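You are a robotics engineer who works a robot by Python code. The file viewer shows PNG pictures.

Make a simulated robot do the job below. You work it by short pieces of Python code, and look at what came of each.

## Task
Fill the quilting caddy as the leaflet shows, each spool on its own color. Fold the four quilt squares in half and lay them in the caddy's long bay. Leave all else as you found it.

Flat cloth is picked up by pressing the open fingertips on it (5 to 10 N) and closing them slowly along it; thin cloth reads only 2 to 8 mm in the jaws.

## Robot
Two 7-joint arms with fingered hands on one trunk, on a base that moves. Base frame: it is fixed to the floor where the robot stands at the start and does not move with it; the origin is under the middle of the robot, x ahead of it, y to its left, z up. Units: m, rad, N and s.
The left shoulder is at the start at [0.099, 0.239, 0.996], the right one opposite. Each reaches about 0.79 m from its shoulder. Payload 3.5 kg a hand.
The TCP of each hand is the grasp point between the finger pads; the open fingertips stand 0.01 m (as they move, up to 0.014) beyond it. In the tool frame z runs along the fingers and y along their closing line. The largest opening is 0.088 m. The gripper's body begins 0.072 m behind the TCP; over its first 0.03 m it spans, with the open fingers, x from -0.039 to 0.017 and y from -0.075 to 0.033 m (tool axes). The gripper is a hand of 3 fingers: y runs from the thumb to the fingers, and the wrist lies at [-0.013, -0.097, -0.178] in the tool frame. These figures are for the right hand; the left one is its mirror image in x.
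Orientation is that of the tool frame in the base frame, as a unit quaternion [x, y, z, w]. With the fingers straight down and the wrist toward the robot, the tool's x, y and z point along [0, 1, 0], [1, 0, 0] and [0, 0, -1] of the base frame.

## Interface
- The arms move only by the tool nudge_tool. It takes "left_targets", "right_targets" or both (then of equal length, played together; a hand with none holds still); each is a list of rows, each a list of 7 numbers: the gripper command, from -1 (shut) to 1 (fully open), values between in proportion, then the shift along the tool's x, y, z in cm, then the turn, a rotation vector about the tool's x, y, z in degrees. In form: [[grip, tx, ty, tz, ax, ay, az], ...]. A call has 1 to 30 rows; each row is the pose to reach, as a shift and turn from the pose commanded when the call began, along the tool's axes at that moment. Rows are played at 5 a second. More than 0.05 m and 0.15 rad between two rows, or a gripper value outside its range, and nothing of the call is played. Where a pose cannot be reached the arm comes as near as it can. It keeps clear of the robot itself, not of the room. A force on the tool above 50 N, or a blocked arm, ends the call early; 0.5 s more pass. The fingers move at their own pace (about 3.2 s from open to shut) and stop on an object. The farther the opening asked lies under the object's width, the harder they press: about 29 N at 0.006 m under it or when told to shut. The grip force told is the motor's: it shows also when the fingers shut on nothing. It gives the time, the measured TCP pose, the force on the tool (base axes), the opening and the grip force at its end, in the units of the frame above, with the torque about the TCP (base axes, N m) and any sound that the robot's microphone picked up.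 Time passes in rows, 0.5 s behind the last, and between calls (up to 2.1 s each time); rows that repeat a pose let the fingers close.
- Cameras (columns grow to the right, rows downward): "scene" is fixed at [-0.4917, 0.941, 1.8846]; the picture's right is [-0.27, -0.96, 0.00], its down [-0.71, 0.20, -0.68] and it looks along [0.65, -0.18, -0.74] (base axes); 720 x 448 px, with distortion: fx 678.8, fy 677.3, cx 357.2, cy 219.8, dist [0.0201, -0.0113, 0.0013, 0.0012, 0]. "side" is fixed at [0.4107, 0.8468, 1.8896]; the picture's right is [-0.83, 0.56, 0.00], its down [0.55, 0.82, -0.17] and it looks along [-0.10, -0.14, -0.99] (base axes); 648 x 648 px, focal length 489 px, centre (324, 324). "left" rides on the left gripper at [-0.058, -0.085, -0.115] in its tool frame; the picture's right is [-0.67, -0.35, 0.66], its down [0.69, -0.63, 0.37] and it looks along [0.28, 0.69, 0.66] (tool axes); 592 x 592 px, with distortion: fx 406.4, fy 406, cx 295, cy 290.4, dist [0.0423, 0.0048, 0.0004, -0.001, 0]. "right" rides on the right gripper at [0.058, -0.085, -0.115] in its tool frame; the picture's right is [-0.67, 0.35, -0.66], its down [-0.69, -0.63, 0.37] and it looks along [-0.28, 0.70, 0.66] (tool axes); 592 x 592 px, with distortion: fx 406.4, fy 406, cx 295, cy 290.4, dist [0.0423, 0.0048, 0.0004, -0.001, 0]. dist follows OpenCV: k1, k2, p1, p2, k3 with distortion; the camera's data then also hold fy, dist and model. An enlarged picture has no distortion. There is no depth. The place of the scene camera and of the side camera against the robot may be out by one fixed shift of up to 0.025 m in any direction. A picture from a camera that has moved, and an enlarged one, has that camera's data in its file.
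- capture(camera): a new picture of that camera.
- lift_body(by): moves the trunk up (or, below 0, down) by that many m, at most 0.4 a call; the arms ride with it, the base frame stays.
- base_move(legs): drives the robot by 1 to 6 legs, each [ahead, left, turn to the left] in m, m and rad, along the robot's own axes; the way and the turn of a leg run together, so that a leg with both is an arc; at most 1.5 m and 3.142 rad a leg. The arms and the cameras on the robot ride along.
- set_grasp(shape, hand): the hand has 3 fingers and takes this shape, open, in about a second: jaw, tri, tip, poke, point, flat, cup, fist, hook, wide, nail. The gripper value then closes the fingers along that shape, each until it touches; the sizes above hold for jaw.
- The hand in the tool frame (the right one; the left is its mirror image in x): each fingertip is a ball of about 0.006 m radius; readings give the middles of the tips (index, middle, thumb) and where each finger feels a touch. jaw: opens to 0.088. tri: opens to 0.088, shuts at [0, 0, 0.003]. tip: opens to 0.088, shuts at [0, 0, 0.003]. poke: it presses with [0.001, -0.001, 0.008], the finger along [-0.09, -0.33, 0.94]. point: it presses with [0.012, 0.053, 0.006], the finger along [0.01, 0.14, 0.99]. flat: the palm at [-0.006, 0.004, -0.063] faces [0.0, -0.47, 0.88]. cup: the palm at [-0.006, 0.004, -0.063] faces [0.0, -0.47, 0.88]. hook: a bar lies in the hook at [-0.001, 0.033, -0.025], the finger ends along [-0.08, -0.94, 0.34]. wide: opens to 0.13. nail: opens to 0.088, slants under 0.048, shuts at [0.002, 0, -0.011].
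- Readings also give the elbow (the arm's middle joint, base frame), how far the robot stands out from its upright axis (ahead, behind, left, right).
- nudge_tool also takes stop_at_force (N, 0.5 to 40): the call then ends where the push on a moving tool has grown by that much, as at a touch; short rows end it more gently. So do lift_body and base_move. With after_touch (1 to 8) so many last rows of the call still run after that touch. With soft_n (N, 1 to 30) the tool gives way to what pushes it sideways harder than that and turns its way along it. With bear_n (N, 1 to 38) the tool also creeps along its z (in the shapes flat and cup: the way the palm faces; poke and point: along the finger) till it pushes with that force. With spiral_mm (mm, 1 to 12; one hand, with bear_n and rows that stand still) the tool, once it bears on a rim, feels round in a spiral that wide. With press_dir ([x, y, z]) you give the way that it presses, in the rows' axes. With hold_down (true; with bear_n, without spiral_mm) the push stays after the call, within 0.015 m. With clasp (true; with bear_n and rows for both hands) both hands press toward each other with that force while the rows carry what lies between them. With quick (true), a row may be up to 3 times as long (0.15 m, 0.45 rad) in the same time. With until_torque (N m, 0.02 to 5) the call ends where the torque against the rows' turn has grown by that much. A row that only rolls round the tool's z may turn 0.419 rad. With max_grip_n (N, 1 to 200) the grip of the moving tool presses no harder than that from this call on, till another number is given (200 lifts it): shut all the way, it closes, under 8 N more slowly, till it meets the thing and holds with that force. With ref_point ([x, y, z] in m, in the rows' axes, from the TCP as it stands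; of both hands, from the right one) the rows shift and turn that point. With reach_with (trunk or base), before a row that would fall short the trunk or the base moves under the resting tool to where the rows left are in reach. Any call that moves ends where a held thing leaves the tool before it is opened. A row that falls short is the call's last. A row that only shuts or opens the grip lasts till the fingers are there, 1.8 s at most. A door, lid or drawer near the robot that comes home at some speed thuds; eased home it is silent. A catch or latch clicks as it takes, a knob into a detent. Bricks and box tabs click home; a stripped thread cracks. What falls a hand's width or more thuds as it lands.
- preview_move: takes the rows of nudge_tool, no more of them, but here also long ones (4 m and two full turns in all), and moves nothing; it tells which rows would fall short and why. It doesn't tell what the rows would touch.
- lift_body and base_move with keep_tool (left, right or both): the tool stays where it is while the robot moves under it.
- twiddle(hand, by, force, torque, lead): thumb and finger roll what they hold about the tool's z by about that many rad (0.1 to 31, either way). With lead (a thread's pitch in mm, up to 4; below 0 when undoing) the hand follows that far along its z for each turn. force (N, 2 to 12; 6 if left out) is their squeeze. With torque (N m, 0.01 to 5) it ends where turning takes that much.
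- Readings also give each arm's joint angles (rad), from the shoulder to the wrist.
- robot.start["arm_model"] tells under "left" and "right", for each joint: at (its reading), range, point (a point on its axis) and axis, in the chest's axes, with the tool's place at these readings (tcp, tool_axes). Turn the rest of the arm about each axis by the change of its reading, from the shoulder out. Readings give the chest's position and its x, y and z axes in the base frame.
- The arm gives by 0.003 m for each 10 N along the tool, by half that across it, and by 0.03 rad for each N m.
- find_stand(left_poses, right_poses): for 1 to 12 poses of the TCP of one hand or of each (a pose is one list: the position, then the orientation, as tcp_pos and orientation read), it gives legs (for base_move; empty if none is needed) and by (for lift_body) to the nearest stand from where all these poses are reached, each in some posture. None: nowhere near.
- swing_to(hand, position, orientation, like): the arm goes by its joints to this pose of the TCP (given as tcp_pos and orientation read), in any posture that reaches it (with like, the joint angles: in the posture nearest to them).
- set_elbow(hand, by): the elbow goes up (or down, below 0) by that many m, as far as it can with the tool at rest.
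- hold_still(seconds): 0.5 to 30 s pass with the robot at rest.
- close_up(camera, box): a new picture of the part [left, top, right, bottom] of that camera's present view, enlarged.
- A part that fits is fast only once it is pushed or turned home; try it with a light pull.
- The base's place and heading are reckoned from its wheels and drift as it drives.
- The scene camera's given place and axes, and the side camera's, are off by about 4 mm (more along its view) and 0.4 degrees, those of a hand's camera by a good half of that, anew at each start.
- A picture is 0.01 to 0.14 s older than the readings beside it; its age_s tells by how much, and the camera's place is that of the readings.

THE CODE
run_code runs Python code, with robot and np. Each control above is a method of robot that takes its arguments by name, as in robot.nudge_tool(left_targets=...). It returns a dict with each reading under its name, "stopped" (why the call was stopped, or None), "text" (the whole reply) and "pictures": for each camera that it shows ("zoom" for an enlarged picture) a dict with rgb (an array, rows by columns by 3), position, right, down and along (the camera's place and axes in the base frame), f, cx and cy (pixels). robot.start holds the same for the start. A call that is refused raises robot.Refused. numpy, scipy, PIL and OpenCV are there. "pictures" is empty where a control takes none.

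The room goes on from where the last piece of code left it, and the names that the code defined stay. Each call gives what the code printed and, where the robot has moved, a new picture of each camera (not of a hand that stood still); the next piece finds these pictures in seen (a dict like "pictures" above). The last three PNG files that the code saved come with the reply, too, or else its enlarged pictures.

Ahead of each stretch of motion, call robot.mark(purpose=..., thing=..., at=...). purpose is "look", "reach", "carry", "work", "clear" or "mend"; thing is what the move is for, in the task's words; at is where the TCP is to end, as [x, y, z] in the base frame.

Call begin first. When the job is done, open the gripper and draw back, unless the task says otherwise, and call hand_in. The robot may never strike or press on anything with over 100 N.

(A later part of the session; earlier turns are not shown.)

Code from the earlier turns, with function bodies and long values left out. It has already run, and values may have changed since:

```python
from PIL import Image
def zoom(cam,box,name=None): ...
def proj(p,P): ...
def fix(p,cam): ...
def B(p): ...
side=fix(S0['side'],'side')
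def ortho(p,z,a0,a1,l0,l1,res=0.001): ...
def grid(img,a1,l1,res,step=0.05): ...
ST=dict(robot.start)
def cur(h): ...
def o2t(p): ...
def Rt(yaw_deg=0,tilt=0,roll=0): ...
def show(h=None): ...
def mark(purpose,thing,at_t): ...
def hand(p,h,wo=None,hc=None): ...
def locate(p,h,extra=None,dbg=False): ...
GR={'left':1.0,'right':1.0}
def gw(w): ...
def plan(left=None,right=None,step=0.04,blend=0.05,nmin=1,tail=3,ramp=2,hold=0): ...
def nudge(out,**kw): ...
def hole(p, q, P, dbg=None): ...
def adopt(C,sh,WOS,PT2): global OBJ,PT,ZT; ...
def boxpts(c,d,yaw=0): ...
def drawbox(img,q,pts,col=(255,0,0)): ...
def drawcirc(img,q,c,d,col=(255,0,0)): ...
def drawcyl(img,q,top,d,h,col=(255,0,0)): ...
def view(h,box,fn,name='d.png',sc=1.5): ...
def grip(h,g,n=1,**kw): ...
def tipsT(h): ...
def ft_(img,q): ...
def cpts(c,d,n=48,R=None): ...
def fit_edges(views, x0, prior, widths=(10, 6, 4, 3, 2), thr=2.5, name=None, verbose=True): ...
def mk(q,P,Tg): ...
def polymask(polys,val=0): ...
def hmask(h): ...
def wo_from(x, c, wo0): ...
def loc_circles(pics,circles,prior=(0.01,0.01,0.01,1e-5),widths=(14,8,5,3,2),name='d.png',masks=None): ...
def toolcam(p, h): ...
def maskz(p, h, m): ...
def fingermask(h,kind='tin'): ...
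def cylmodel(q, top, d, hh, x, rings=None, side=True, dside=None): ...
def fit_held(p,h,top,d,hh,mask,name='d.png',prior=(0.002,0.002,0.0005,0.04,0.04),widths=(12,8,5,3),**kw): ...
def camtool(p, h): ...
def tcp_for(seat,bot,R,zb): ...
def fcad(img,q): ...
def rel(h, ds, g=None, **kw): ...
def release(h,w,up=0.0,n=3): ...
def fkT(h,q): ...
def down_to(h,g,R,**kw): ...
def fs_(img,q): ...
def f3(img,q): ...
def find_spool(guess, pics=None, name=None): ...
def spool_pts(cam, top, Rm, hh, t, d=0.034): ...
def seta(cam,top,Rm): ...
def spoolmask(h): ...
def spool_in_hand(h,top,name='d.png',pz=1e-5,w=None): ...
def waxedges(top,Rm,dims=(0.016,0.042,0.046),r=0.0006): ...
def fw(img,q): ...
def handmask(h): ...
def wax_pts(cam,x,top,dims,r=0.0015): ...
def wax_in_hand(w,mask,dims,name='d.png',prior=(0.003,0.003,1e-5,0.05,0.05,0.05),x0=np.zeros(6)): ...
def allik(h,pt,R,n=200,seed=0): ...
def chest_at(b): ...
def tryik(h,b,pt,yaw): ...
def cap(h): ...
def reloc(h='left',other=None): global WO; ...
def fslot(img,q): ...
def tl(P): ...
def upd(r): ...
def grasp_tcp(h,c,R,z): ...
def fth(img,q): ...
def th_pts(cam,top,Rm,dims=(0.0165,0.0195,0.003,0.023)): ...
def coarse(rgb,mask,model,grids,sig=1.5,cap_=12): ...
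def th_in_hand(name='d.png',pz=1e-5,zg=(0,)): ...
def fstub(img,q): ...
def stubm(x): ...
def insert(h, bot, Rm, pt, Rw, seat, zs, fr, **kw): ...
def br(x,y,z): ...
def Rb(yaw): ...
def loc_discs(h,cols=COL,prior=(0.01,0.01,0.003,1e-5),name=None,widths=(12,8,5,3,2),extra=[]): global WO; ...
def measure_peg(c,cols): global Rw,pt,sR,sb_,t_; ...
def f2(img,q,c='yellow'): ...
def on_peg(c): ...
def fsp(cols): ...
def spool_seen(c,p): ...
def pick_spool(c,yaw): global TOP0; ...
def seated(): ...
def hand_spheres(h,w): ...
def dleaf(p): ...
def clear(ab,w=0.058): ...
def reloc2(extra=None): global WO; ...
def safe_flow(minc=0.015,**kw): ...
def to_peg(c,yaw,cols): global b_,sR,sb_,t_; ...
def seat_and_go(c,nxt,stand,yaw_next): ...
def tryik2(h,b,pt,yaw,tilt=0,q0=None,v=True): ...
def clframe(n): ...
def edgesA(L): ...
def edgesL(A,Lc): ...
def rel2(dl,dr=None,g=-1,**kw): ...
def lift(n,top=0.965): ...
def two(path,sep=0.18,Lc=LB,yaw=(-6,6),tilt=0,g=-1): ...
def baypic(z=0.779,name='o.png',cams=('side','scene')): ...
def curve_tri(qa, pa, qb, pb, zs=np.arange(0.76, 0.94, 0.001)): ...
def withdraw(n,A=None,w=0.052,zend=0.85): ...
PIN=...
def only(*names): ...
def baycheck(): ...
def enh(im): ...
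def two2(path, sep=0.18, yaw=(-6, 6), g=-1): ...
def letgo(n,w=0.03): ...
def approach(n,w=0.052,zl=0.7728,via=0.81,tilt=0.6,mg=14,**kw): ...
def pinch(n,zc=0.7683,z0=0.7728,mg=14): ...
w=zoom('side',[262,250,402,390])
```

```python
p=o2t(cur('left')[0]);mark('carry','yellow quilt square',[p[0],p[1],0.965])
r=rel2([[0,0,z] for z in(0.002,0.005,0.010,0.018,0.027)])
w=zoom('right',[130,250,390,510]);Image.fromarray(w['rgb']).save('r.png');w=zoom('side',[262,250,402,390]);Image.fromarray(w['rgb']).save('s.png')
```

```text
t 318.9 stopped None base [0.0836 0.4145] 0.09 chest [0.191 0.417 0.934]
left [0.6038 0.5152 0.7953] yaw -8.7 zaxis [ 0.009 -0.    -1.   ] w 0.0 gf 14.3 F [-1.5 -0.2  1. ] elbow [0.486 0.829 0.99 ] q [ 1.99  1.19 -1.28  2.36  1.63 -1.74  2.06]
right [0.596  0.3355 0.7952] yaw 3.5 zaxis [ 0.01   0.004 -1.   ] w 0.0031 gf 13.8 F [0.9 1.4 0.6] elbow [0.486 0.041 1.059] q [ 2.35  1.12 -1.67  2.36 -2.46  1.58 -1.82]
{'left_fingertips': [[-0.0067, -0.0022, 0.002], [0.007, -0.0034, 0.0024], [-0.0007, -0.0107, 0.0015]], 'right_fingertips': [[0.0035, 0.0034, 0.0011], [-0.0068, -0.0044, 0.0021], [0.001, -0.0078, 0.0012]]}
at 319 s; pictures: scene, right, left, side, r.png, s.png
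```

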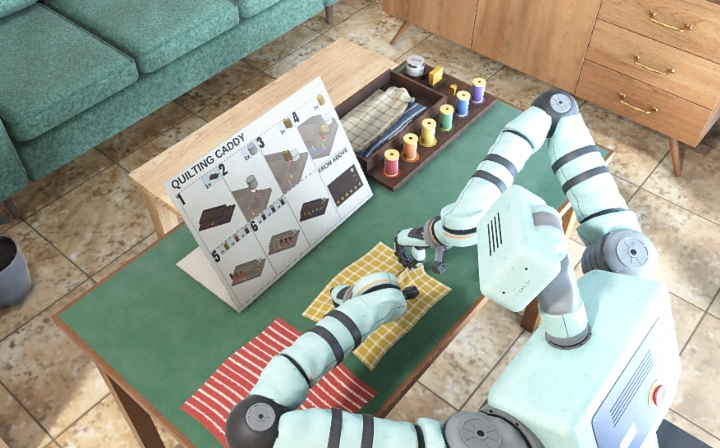

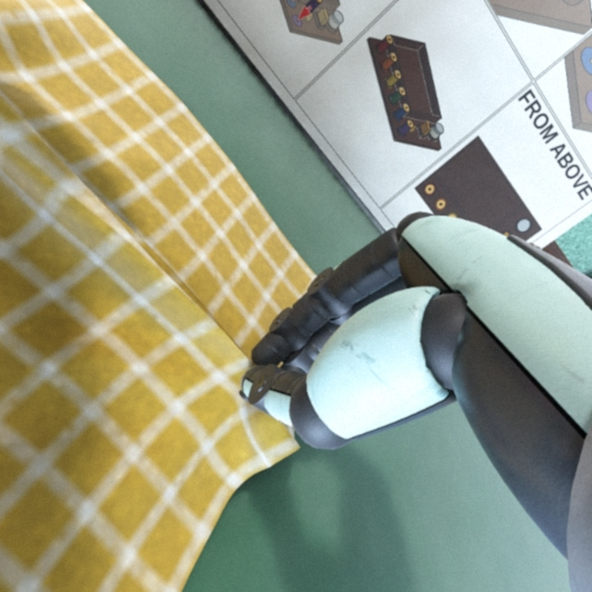

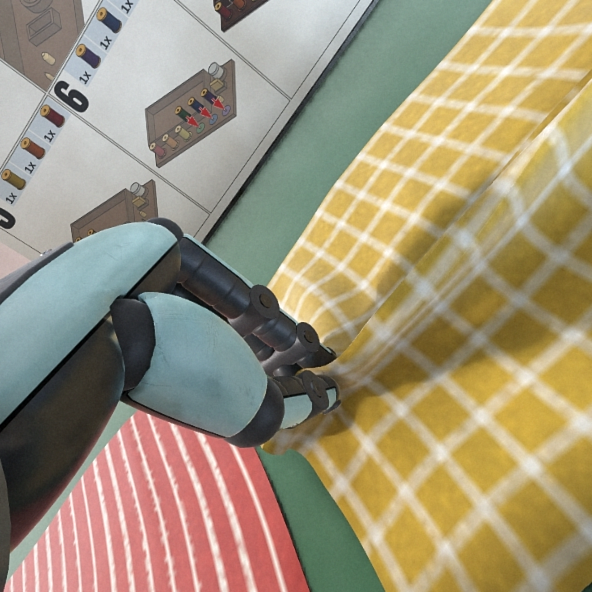

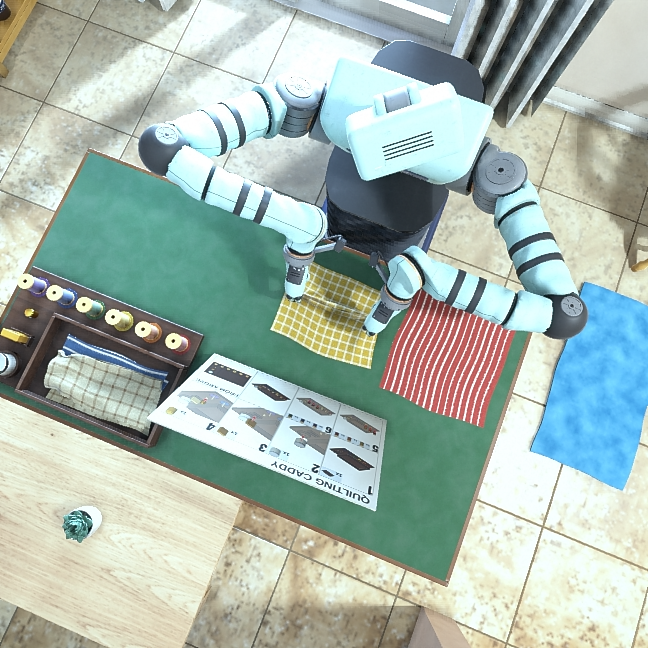

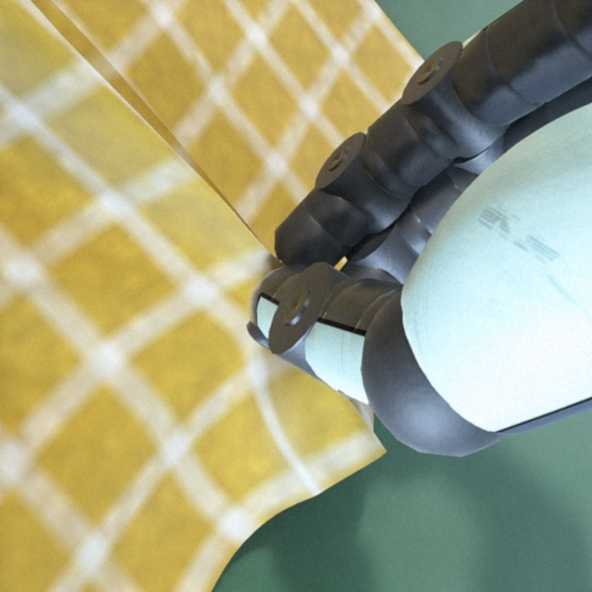

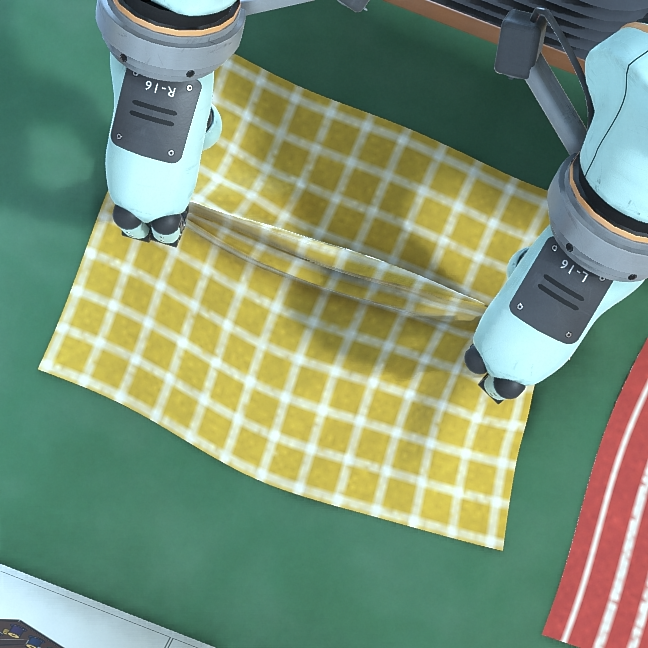

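```python
o=ortho(side,0.7603,0.45,0.75,0.28,0.58,0.0004);a=grid(o,0.75,0.58,0.0004)
q=fix(w,'side');o2=ortho(q,0.765,0.45,0.75,0.28,0.58,0.0004);Image.fromarray(np.hstack([a,grid(o2,0.75,0.58,0.0004)])).save('o.png')
pl=cap('left');pr=cap('right')
ims=[grid(ortho(hand(p,h),0.78,0.48,0.72,0.28,0.58,0.0004),0.72,0.58,0.0004) for p,h in((pl,'left'),(pr,'right'))]
Image.fromarray(np.hstack(ims)).save('h.png')
w3=zoom('scene',[340,220,470,350]);Image.fromarray(w3['rgb']).save('s2.png')
```

```text
at 319 s; pictures: o.png, h.png, s2.png
```

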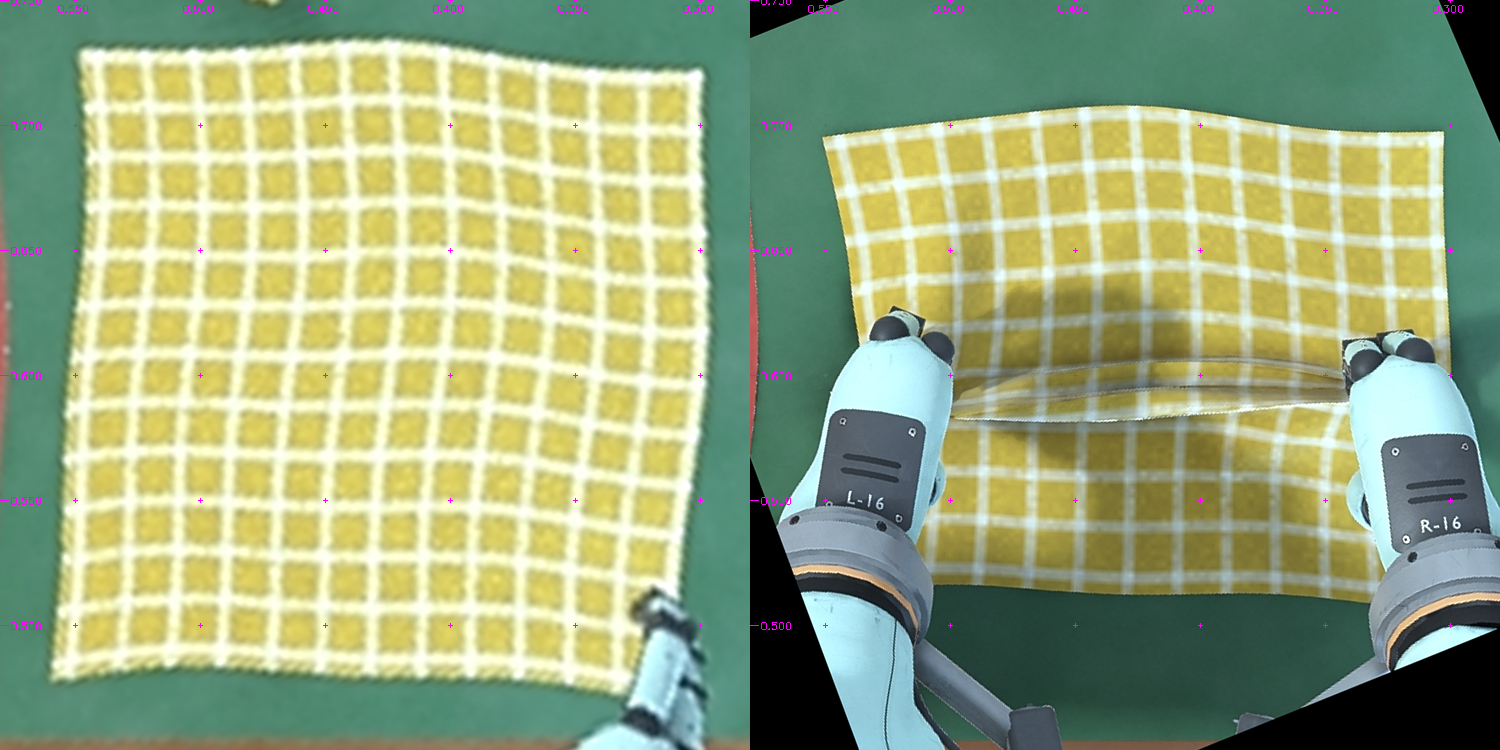

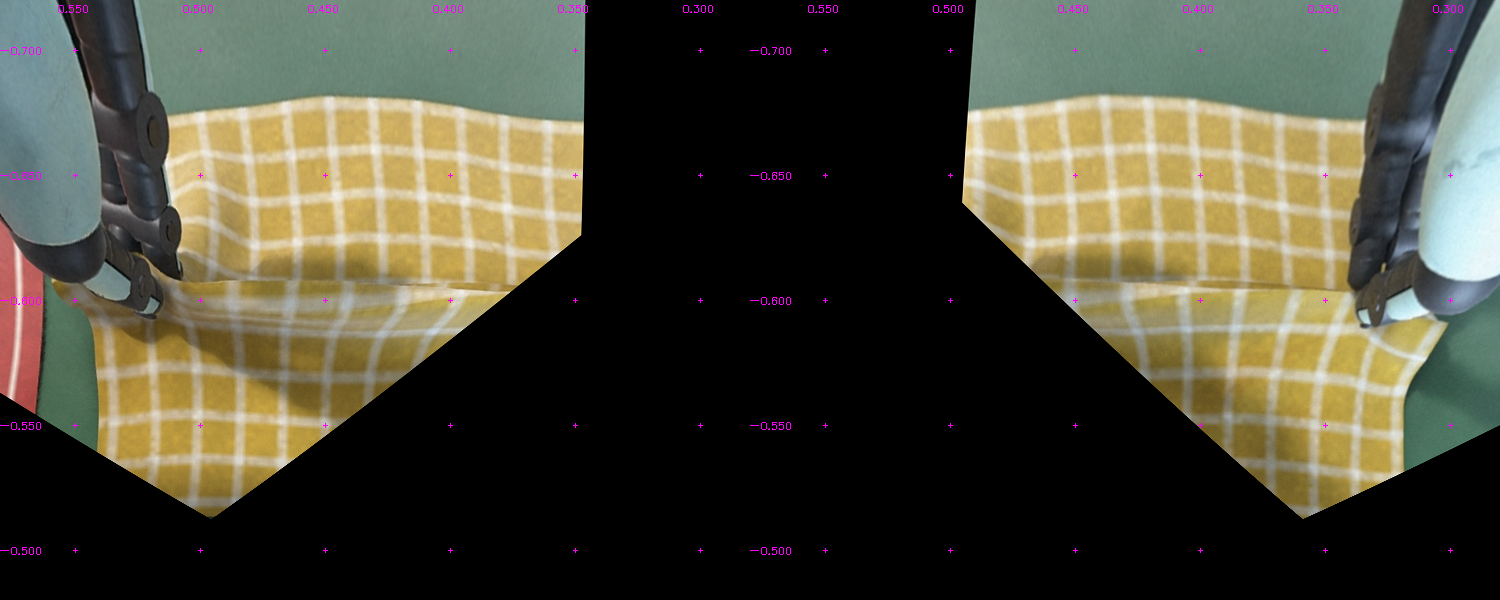

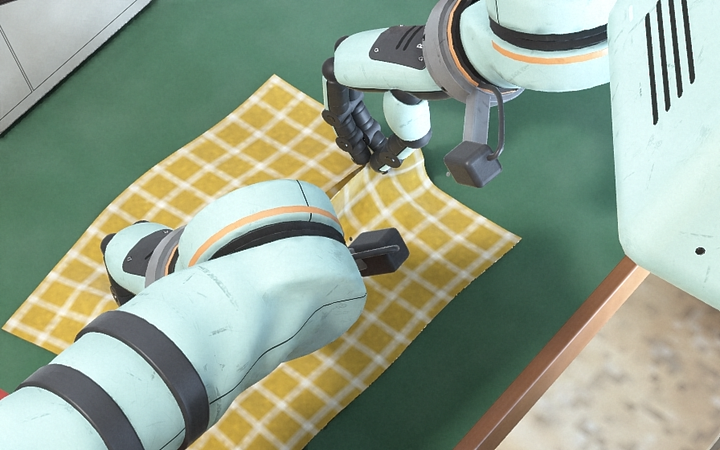

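```python
p=o2t(cur('right')[0]);mark('mend','yellow quilt square',[0.602,p[1],0.775])
r=rel('right',[[0.002,0,0],[0.005,0,0],[0.006,0,0],[0.006,0,0]],g=gw(0.044))
w=zoom('right',[100,200,420,520]);Image.fromarray(w['rgb']).save('r.png');w=zoom('side',[262,250,402,390])
o2=ortho(fix(w,'side'),0.765,0.45,0.75,0.28,0.58,0.0004);Image.fromarray(grid(o2,0.75,0.58,0.0004)).save('o.png')
w3=zoom('scene',[370,230,470,320]);Image.fromarray(w3['rgb']).save('s2.png')
```

```text
t 320.0 stopped None base [0.0836 0.4145] 0.09 chest [0.191 0.417 0.934]
right [0.6016 0.3351 0.7952] yaw 3.5 zaxis [ 0.01   0.004 -1.   ] w 0.0433 gf 0.1 F [0.8 1.2 1.4] elbow [0.486 0.041 1.058] q [ 2.35  1.13 -1.67  2.34 -2.46  1.57 -1.84]
at 320 s; pictures: scene, right, side, r.png, o.png, s2.png
```

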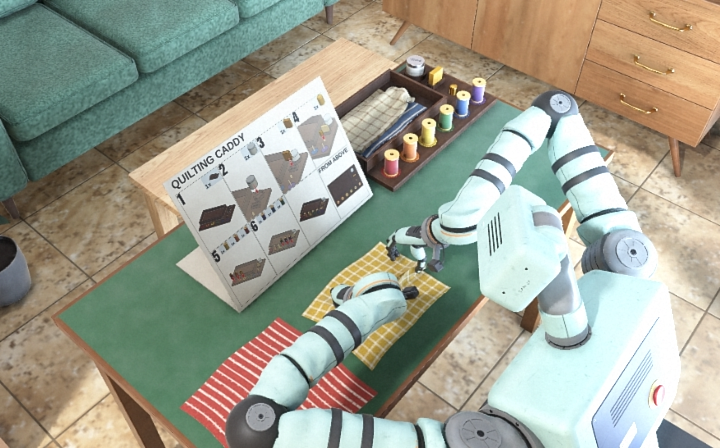

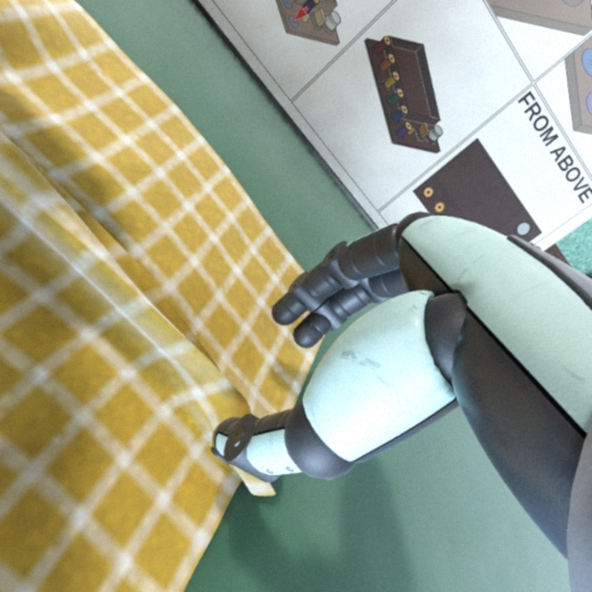

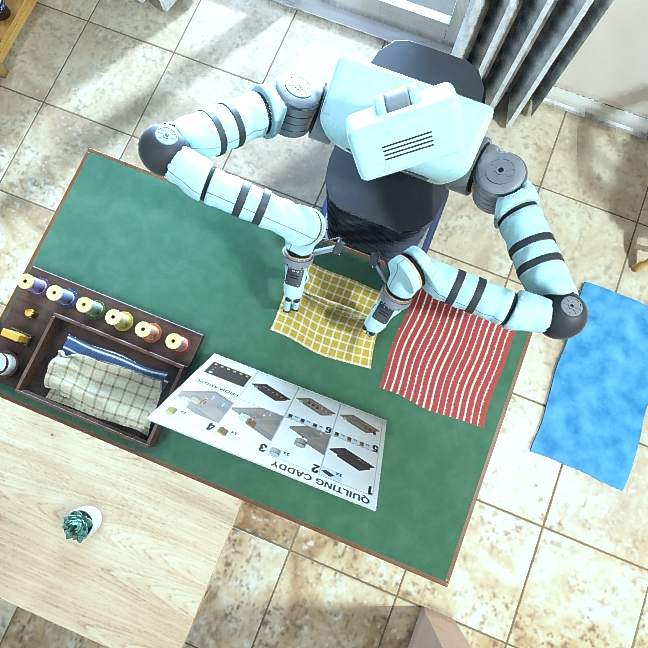

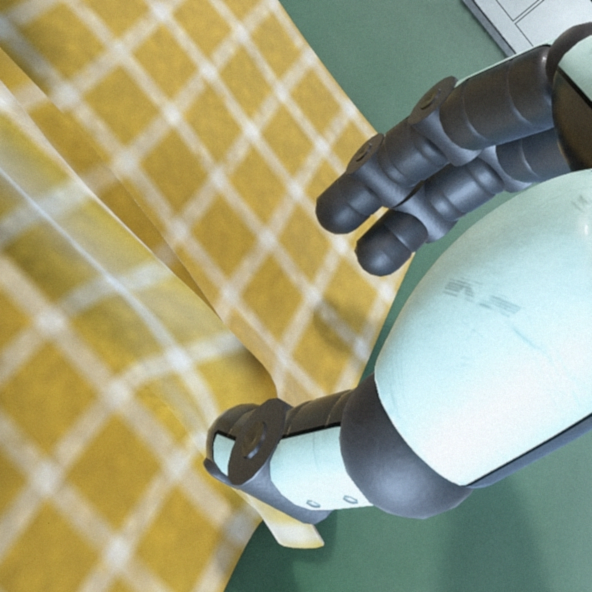

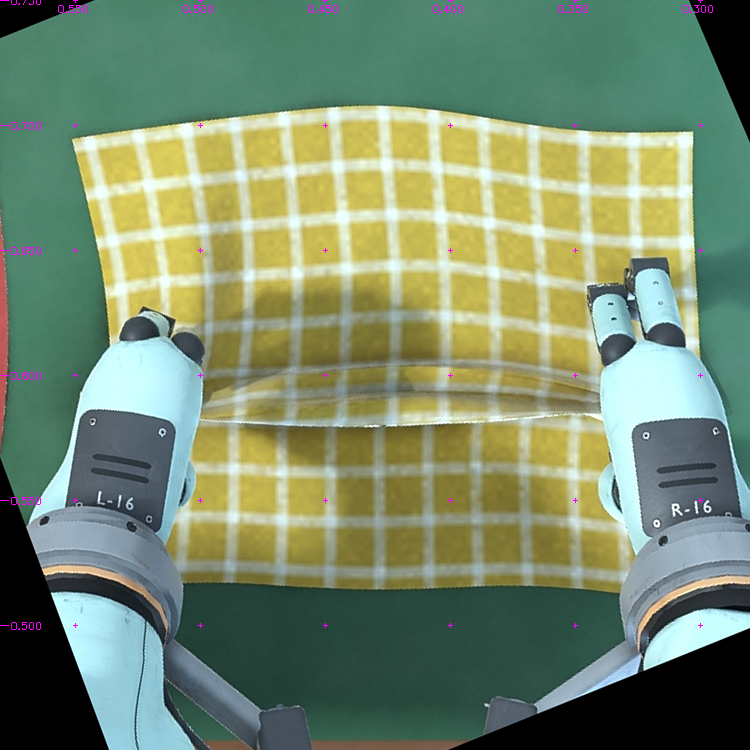

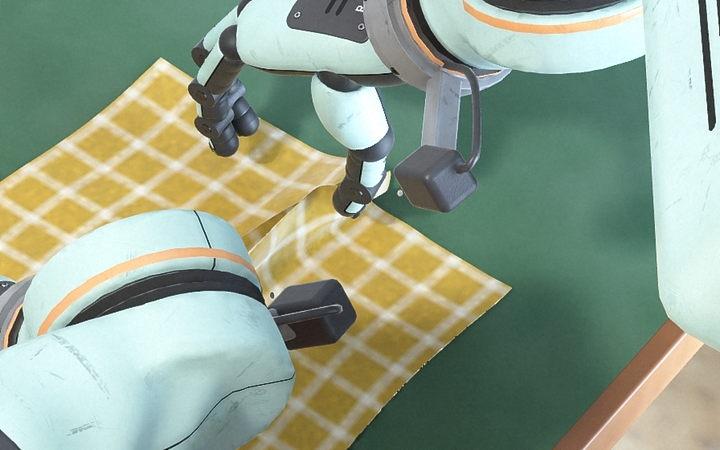

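```python
pl_=o2t(cur('left')[0]);pr_=o2t(cur('right')[0]);Rr=cur('right')[1]
mark('mend','yellow quilt square',[0.592,pr_[1],0.770])
out,ab=plan(left=[(pl_+[0,0,-0.018],None,-1)],right=[([0.593,pr_[1],0.785],None,gw(0.036)),([0.592,pr_[1],0.772],None,gw(0.036)),([0.592,pr_[1],0.7685],None,gw(0.036))],step=0.012,blend=0.005,ramp=1,tail=2)
n=len(out['right_targets']);print(n)
out['right_targets']+= [[1]+out['right_targets'][-1][1:]]*2;out['left_targets']+=[out['left_targets'][-1]]*2
r=nudge(out);show();print({k:v for k,v in r.items() if 'touch' in k or 'mean' in k or 'fingertips' in k})
def tabpic(Lc,z=0.762,box=None,name='o.png'):
    uv=proj(side,B([0.6,Lc,0.76]));box=box or [int(uv[0]-75),int(uv[1]-75),int(uv[0]+75),int(uv[1]+75)]
    w=zoom('side',box);Image.fromarray(grid(ortho(fix(w,'side'),z,0.45,0.75,Lc-0.16,Lc+0.16,0.0004),0.75,Lc+0.16,0.0004)).save(name)
tabpic(0.425)
w3=zoom('scene',[370,230,470,320]);Image.fromarray(w3['rgb']).save('s2.png')
```

```text
4
t 322.5 stopped None base [0.0836 0.4145] 0.09 chest [0.191 0.418 0.934]
left [0.6036 0.5155 0.7773] yaw -8.7 zaxis [ 0.009 -0.    -1.   ] w 0.0 gf 13.8 F [-1.4 -2.2  2.4] elbow [0.489 0.83  0.979] q [ 1.95  1.18 -1.3   2.36  1.57 -1.74  2.08]
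right [0.5922 0.3351 0.7694] yaw 3.5 zaxis [ 0.015  0.002 -1.   ] w 0.0819 gf 0.0 F [2.5 1.6 3.4] elbow [0.494 0.045 1.046] q [ 2.3   1.1  -1.7   2.38 -2.56  1.58 -1.76]
{'left_mean force': [0.01, -2.58, 2.41], 'left_fingertips': [[-0.0067, -0.0022, 0.002], [0.007, -0.0034, 0.0024], [-0.0007, -0.0107, 0.0015]], 'right_mean force': [0.95, 2.58, 2.88], 'right_fingertips': [[0.0048, 0.0487, 0.0017], [-0.0081, 0.0509, 0.0034], [-0.0003, -0.0497, 0.0009]]}
at 324 s; pictures: scene, right, left, side, o.png, s2.png
```

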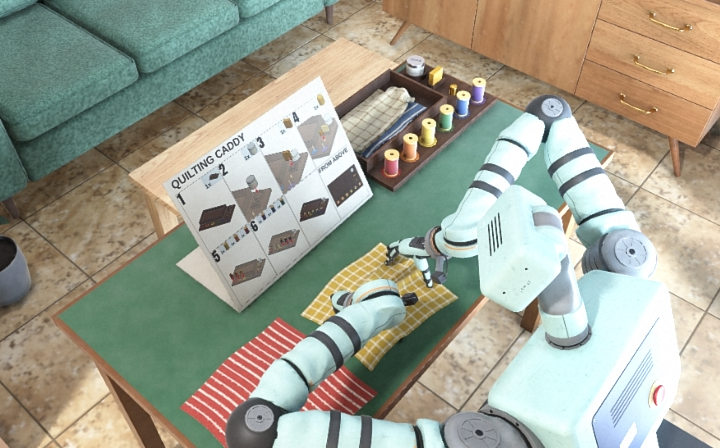

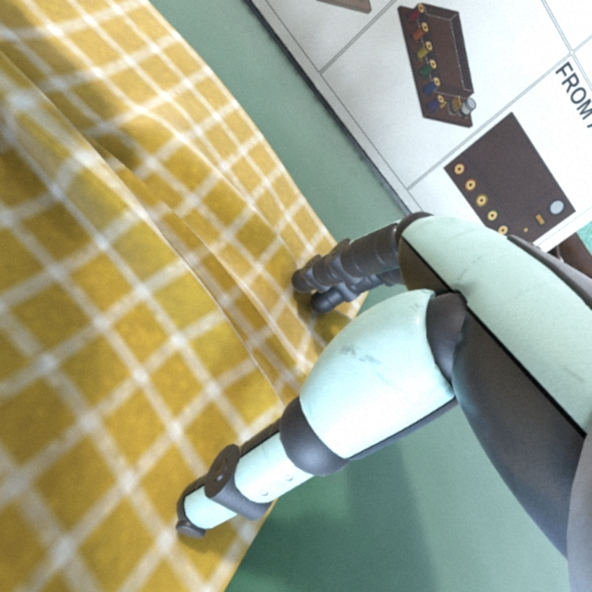

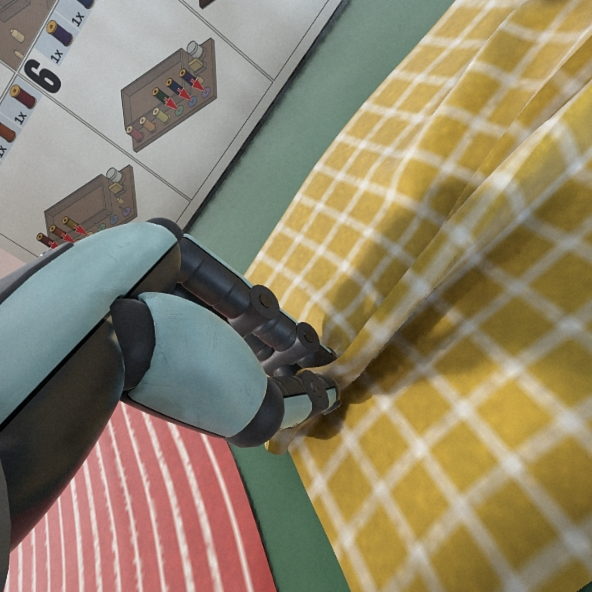

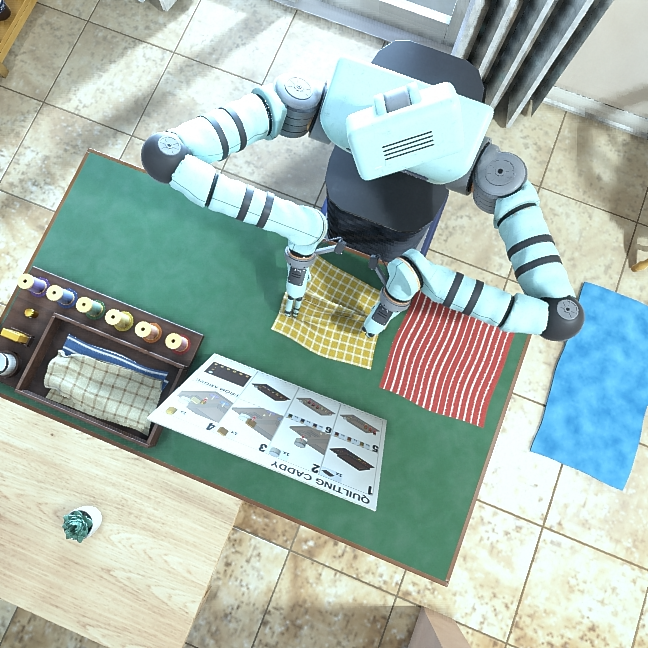

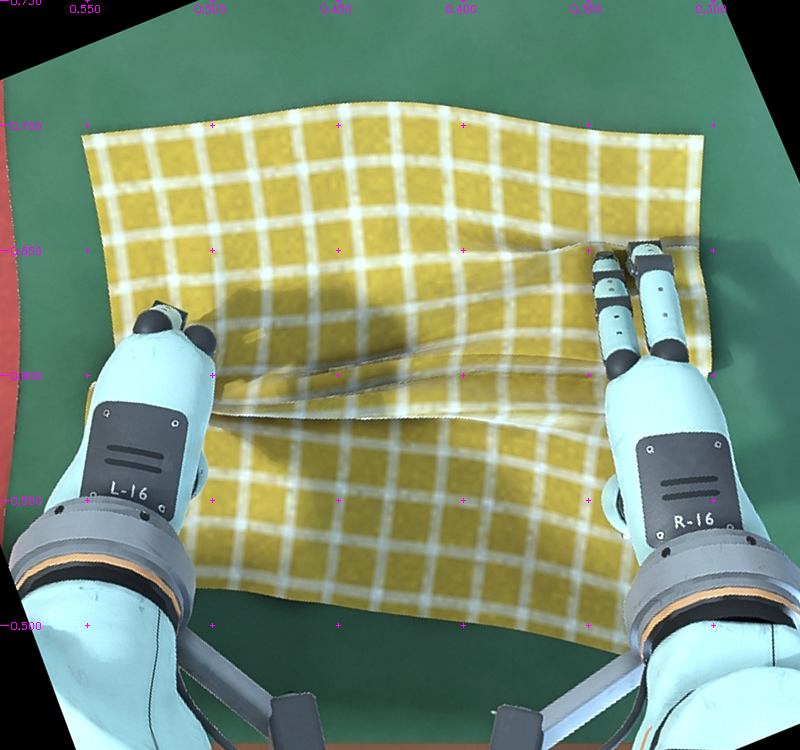

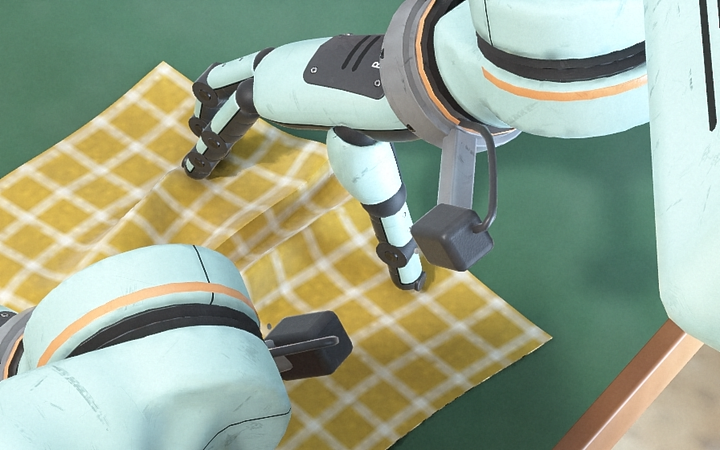

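```python
mark('mend','yellow quilt square',[0.592,0.335,0.79])
r=rel('right',[[0,0,0.010],[0,0,0.022],[0,0,0.026],[0,0,0.026],[0,0,0.026]],g=[1,1,gw(0.036),gw(0.036),gw(0.036)])
tabpic(0.425)
w3=zoom('scene',[370,230,470,320]);Image.fromarray(w3['rgb']).save('s2.png')
```

```text
t 326.6 stopped None base [0.0836 0.4145] 0.09 chest [0.191 0.418 0.934]
right [0.5919 0.3352 0.7948] yaw 3.5 zaxis [ 0.01   0.004 -1.   ] w 0.041 gf 1.2 F [ 2.3  0.6 -0.2] elbow [0.486 0.041 1.059] q [ 2.35  1.13 -1.66  2.37 -2.47  1.59 -1.81]
at 327 s; pictures: scene, right, side, o.png, s2.png
```

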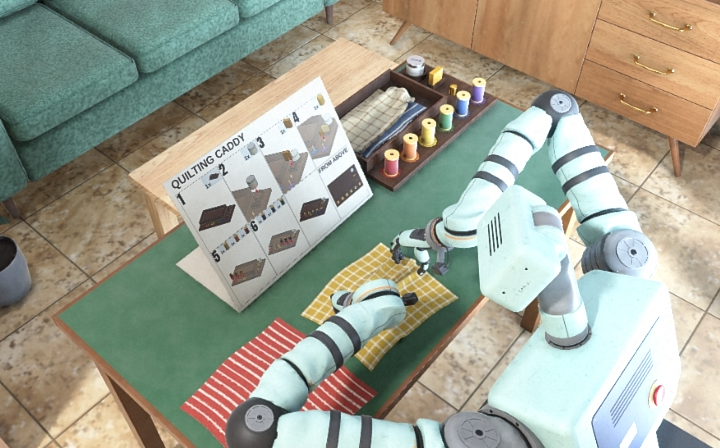

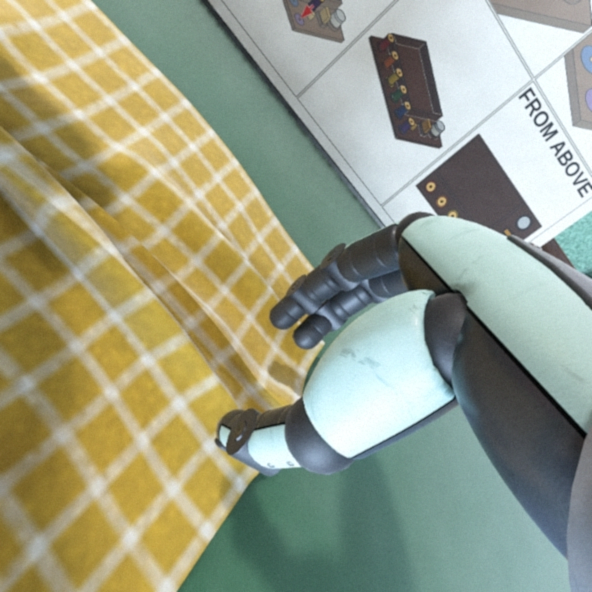

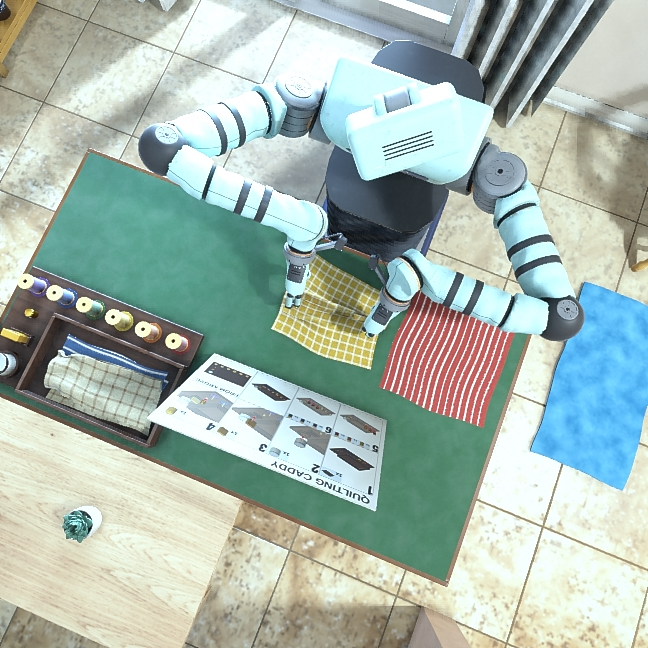

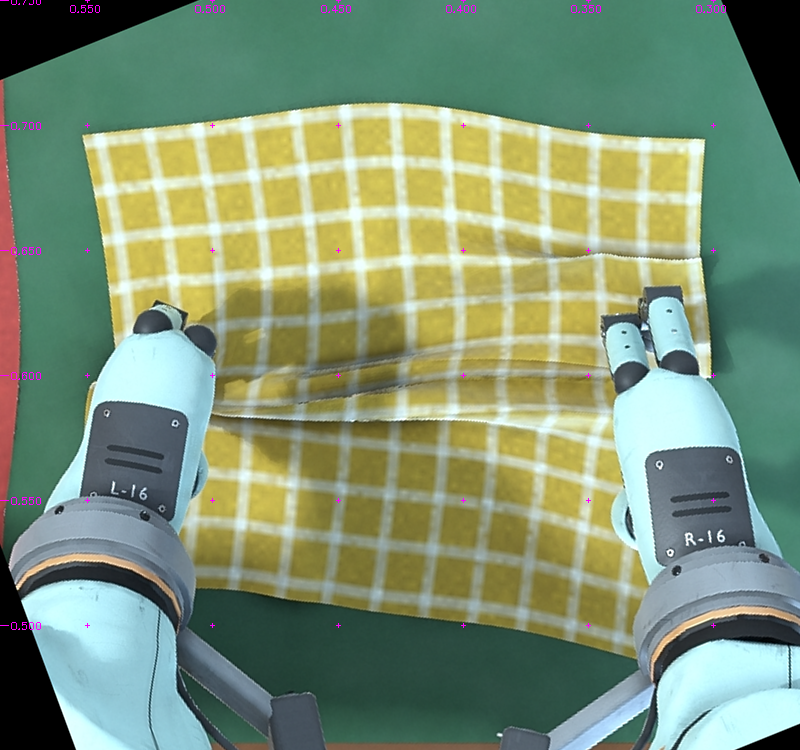

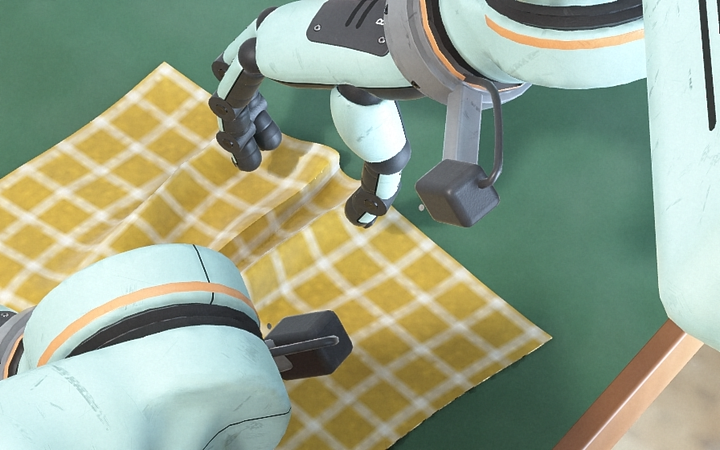

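```python
mark('mend','yellow quilt square',[0.587,0.335,0.780])
p0=o2t(cur('right')[0]);g0=gw(0.045)
pts=[([0.598,0.335,0.785],g0),([0.6005,0.335,0.774],g0),([0.6005,0.335,0.7683],g0),([0.6005,0.335,0.7680],g0)]
for k in range(1,7):pts.append(([0.6005-0.0026*k,0.335,0.7680],gw(0.045+0.0052*k)))
g1=gw(0.0762)
pts+=[([0.585,0.335,0.7680],g1),([0.585,0.335,0.777],g1),([0.586,0.335,0.788],g1),([0.587,0.335,0.789],gw(0.038)),([0.587,0.335,0.789],gw(0.038))]
r=rel('right',[np.array(p)-p0 for p,g in pts],g=[g for p,g in pts])
tabpic(0.425)
w3=zoom('scene',[370,230,470,320]);Image.fromarray(w3['rgb']).save('s2.png')
```

```text
t 330.1 stopped None base [0.0836 0.4145] 0.09 chest [0.191 0.418 0.934]
right [0.5868 0.3353 0.7884] yaw 3.5 zaxis [ 0.01   0.004 -1.   ] w 0.0445 gf 0.3 F [ 1.9  1.2 -0.7] elbow [0.488 0.043 1.056] q [ 2.34  1.12 -1.67  2.39 -2.5   1.6  -1.79]
at 330 s; pictures: scene, right, side, o.png, s2.png
```

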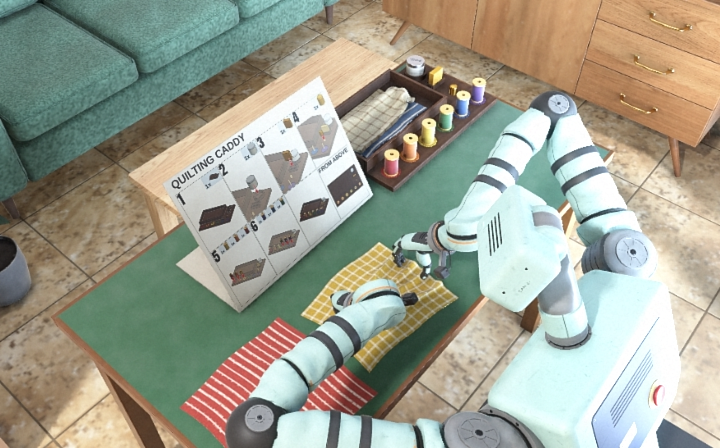

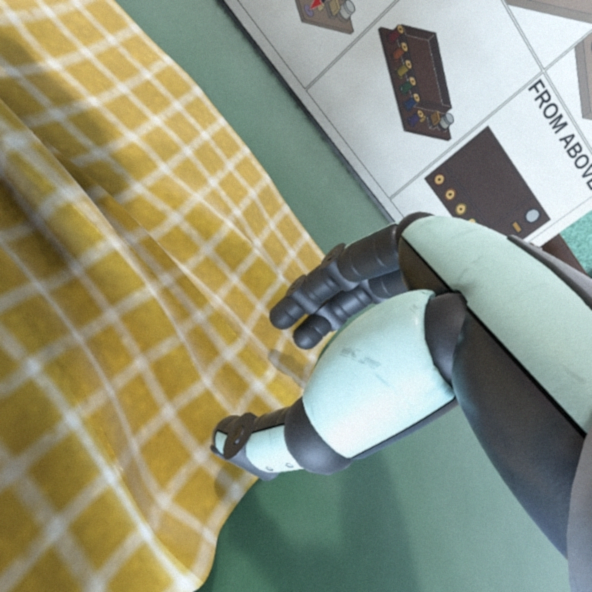

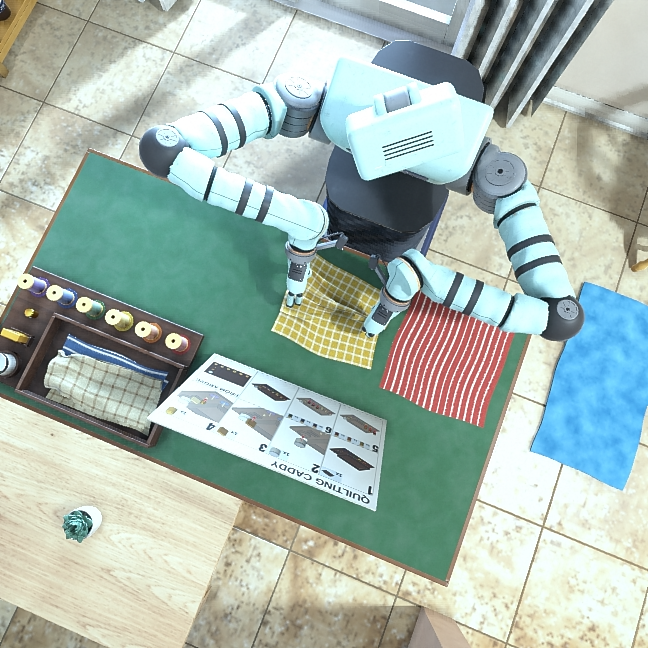

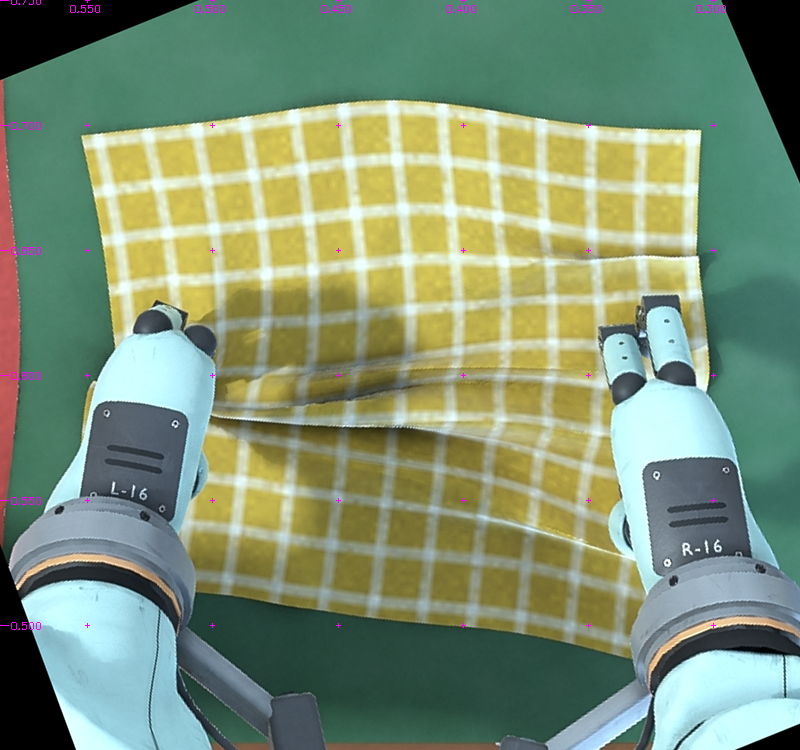

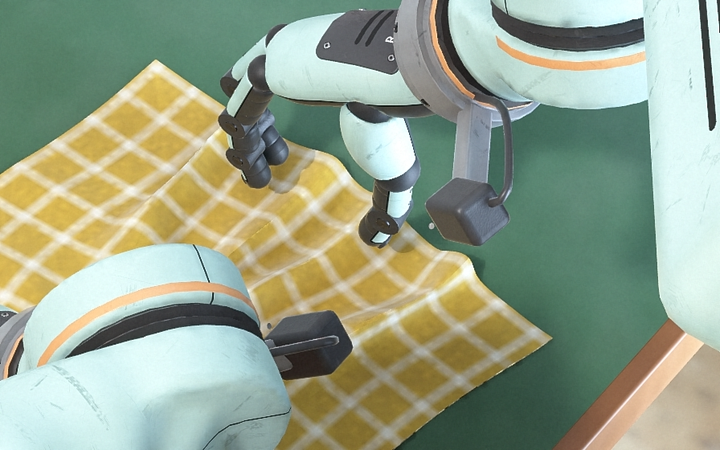

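```python
mark('mend','yellow quilt square',[0.5945,0.335,0.770])
p0=o2t(cur('right')[0]);g0=gw(0.038)
pts=[([0.593,0.335,0.780],g0),([0.5945,0.335,0.773],g0),([0.5945,0.335,0.7690],g0),([0.5945,0.335,0.7680],g0),([0.5945,0.335,0.7680],-1),([0.5945,0.335,0.7680],-1)]
r=rel('right',[np.array(p)-p0 for p,g in pts],g=[g for p,g in pts],max_grip_n=14);print(ST['right_fingertips'])
tabpic(0.425)
w=zoom('right',[130,250,390,510]);Image.fromarray(w['rgb']).save('r.png')
w3=zoom('scene',[370,230,470,320]);Image.fromarray(w3['rgb']).save('s2.png')
```

```text
t 334.0 stopped None base [0.0836 0.4145] 0.09 chest [0.19  0.418 0.934]
right [0.5952 0.3353 0.77  ] yaw 3.5 zaxis [ 0.011  0.005 -1.   ] w 0.0016 gf 13.6 F [1.  3.9 4.8] elbow [0.495 0.044 1.045] q [ 2.3   1.1  -1.7   2.37 -2.55  1.57 -1.77]
[[0.006, 0.0003, 0.0019], [-0.0091, -0.0029, 0.0019], [-0.0001, -0.0105, 0.0009]]
at 335 s; pictures: scene, right, side, o.png, r.png, s2.png
```

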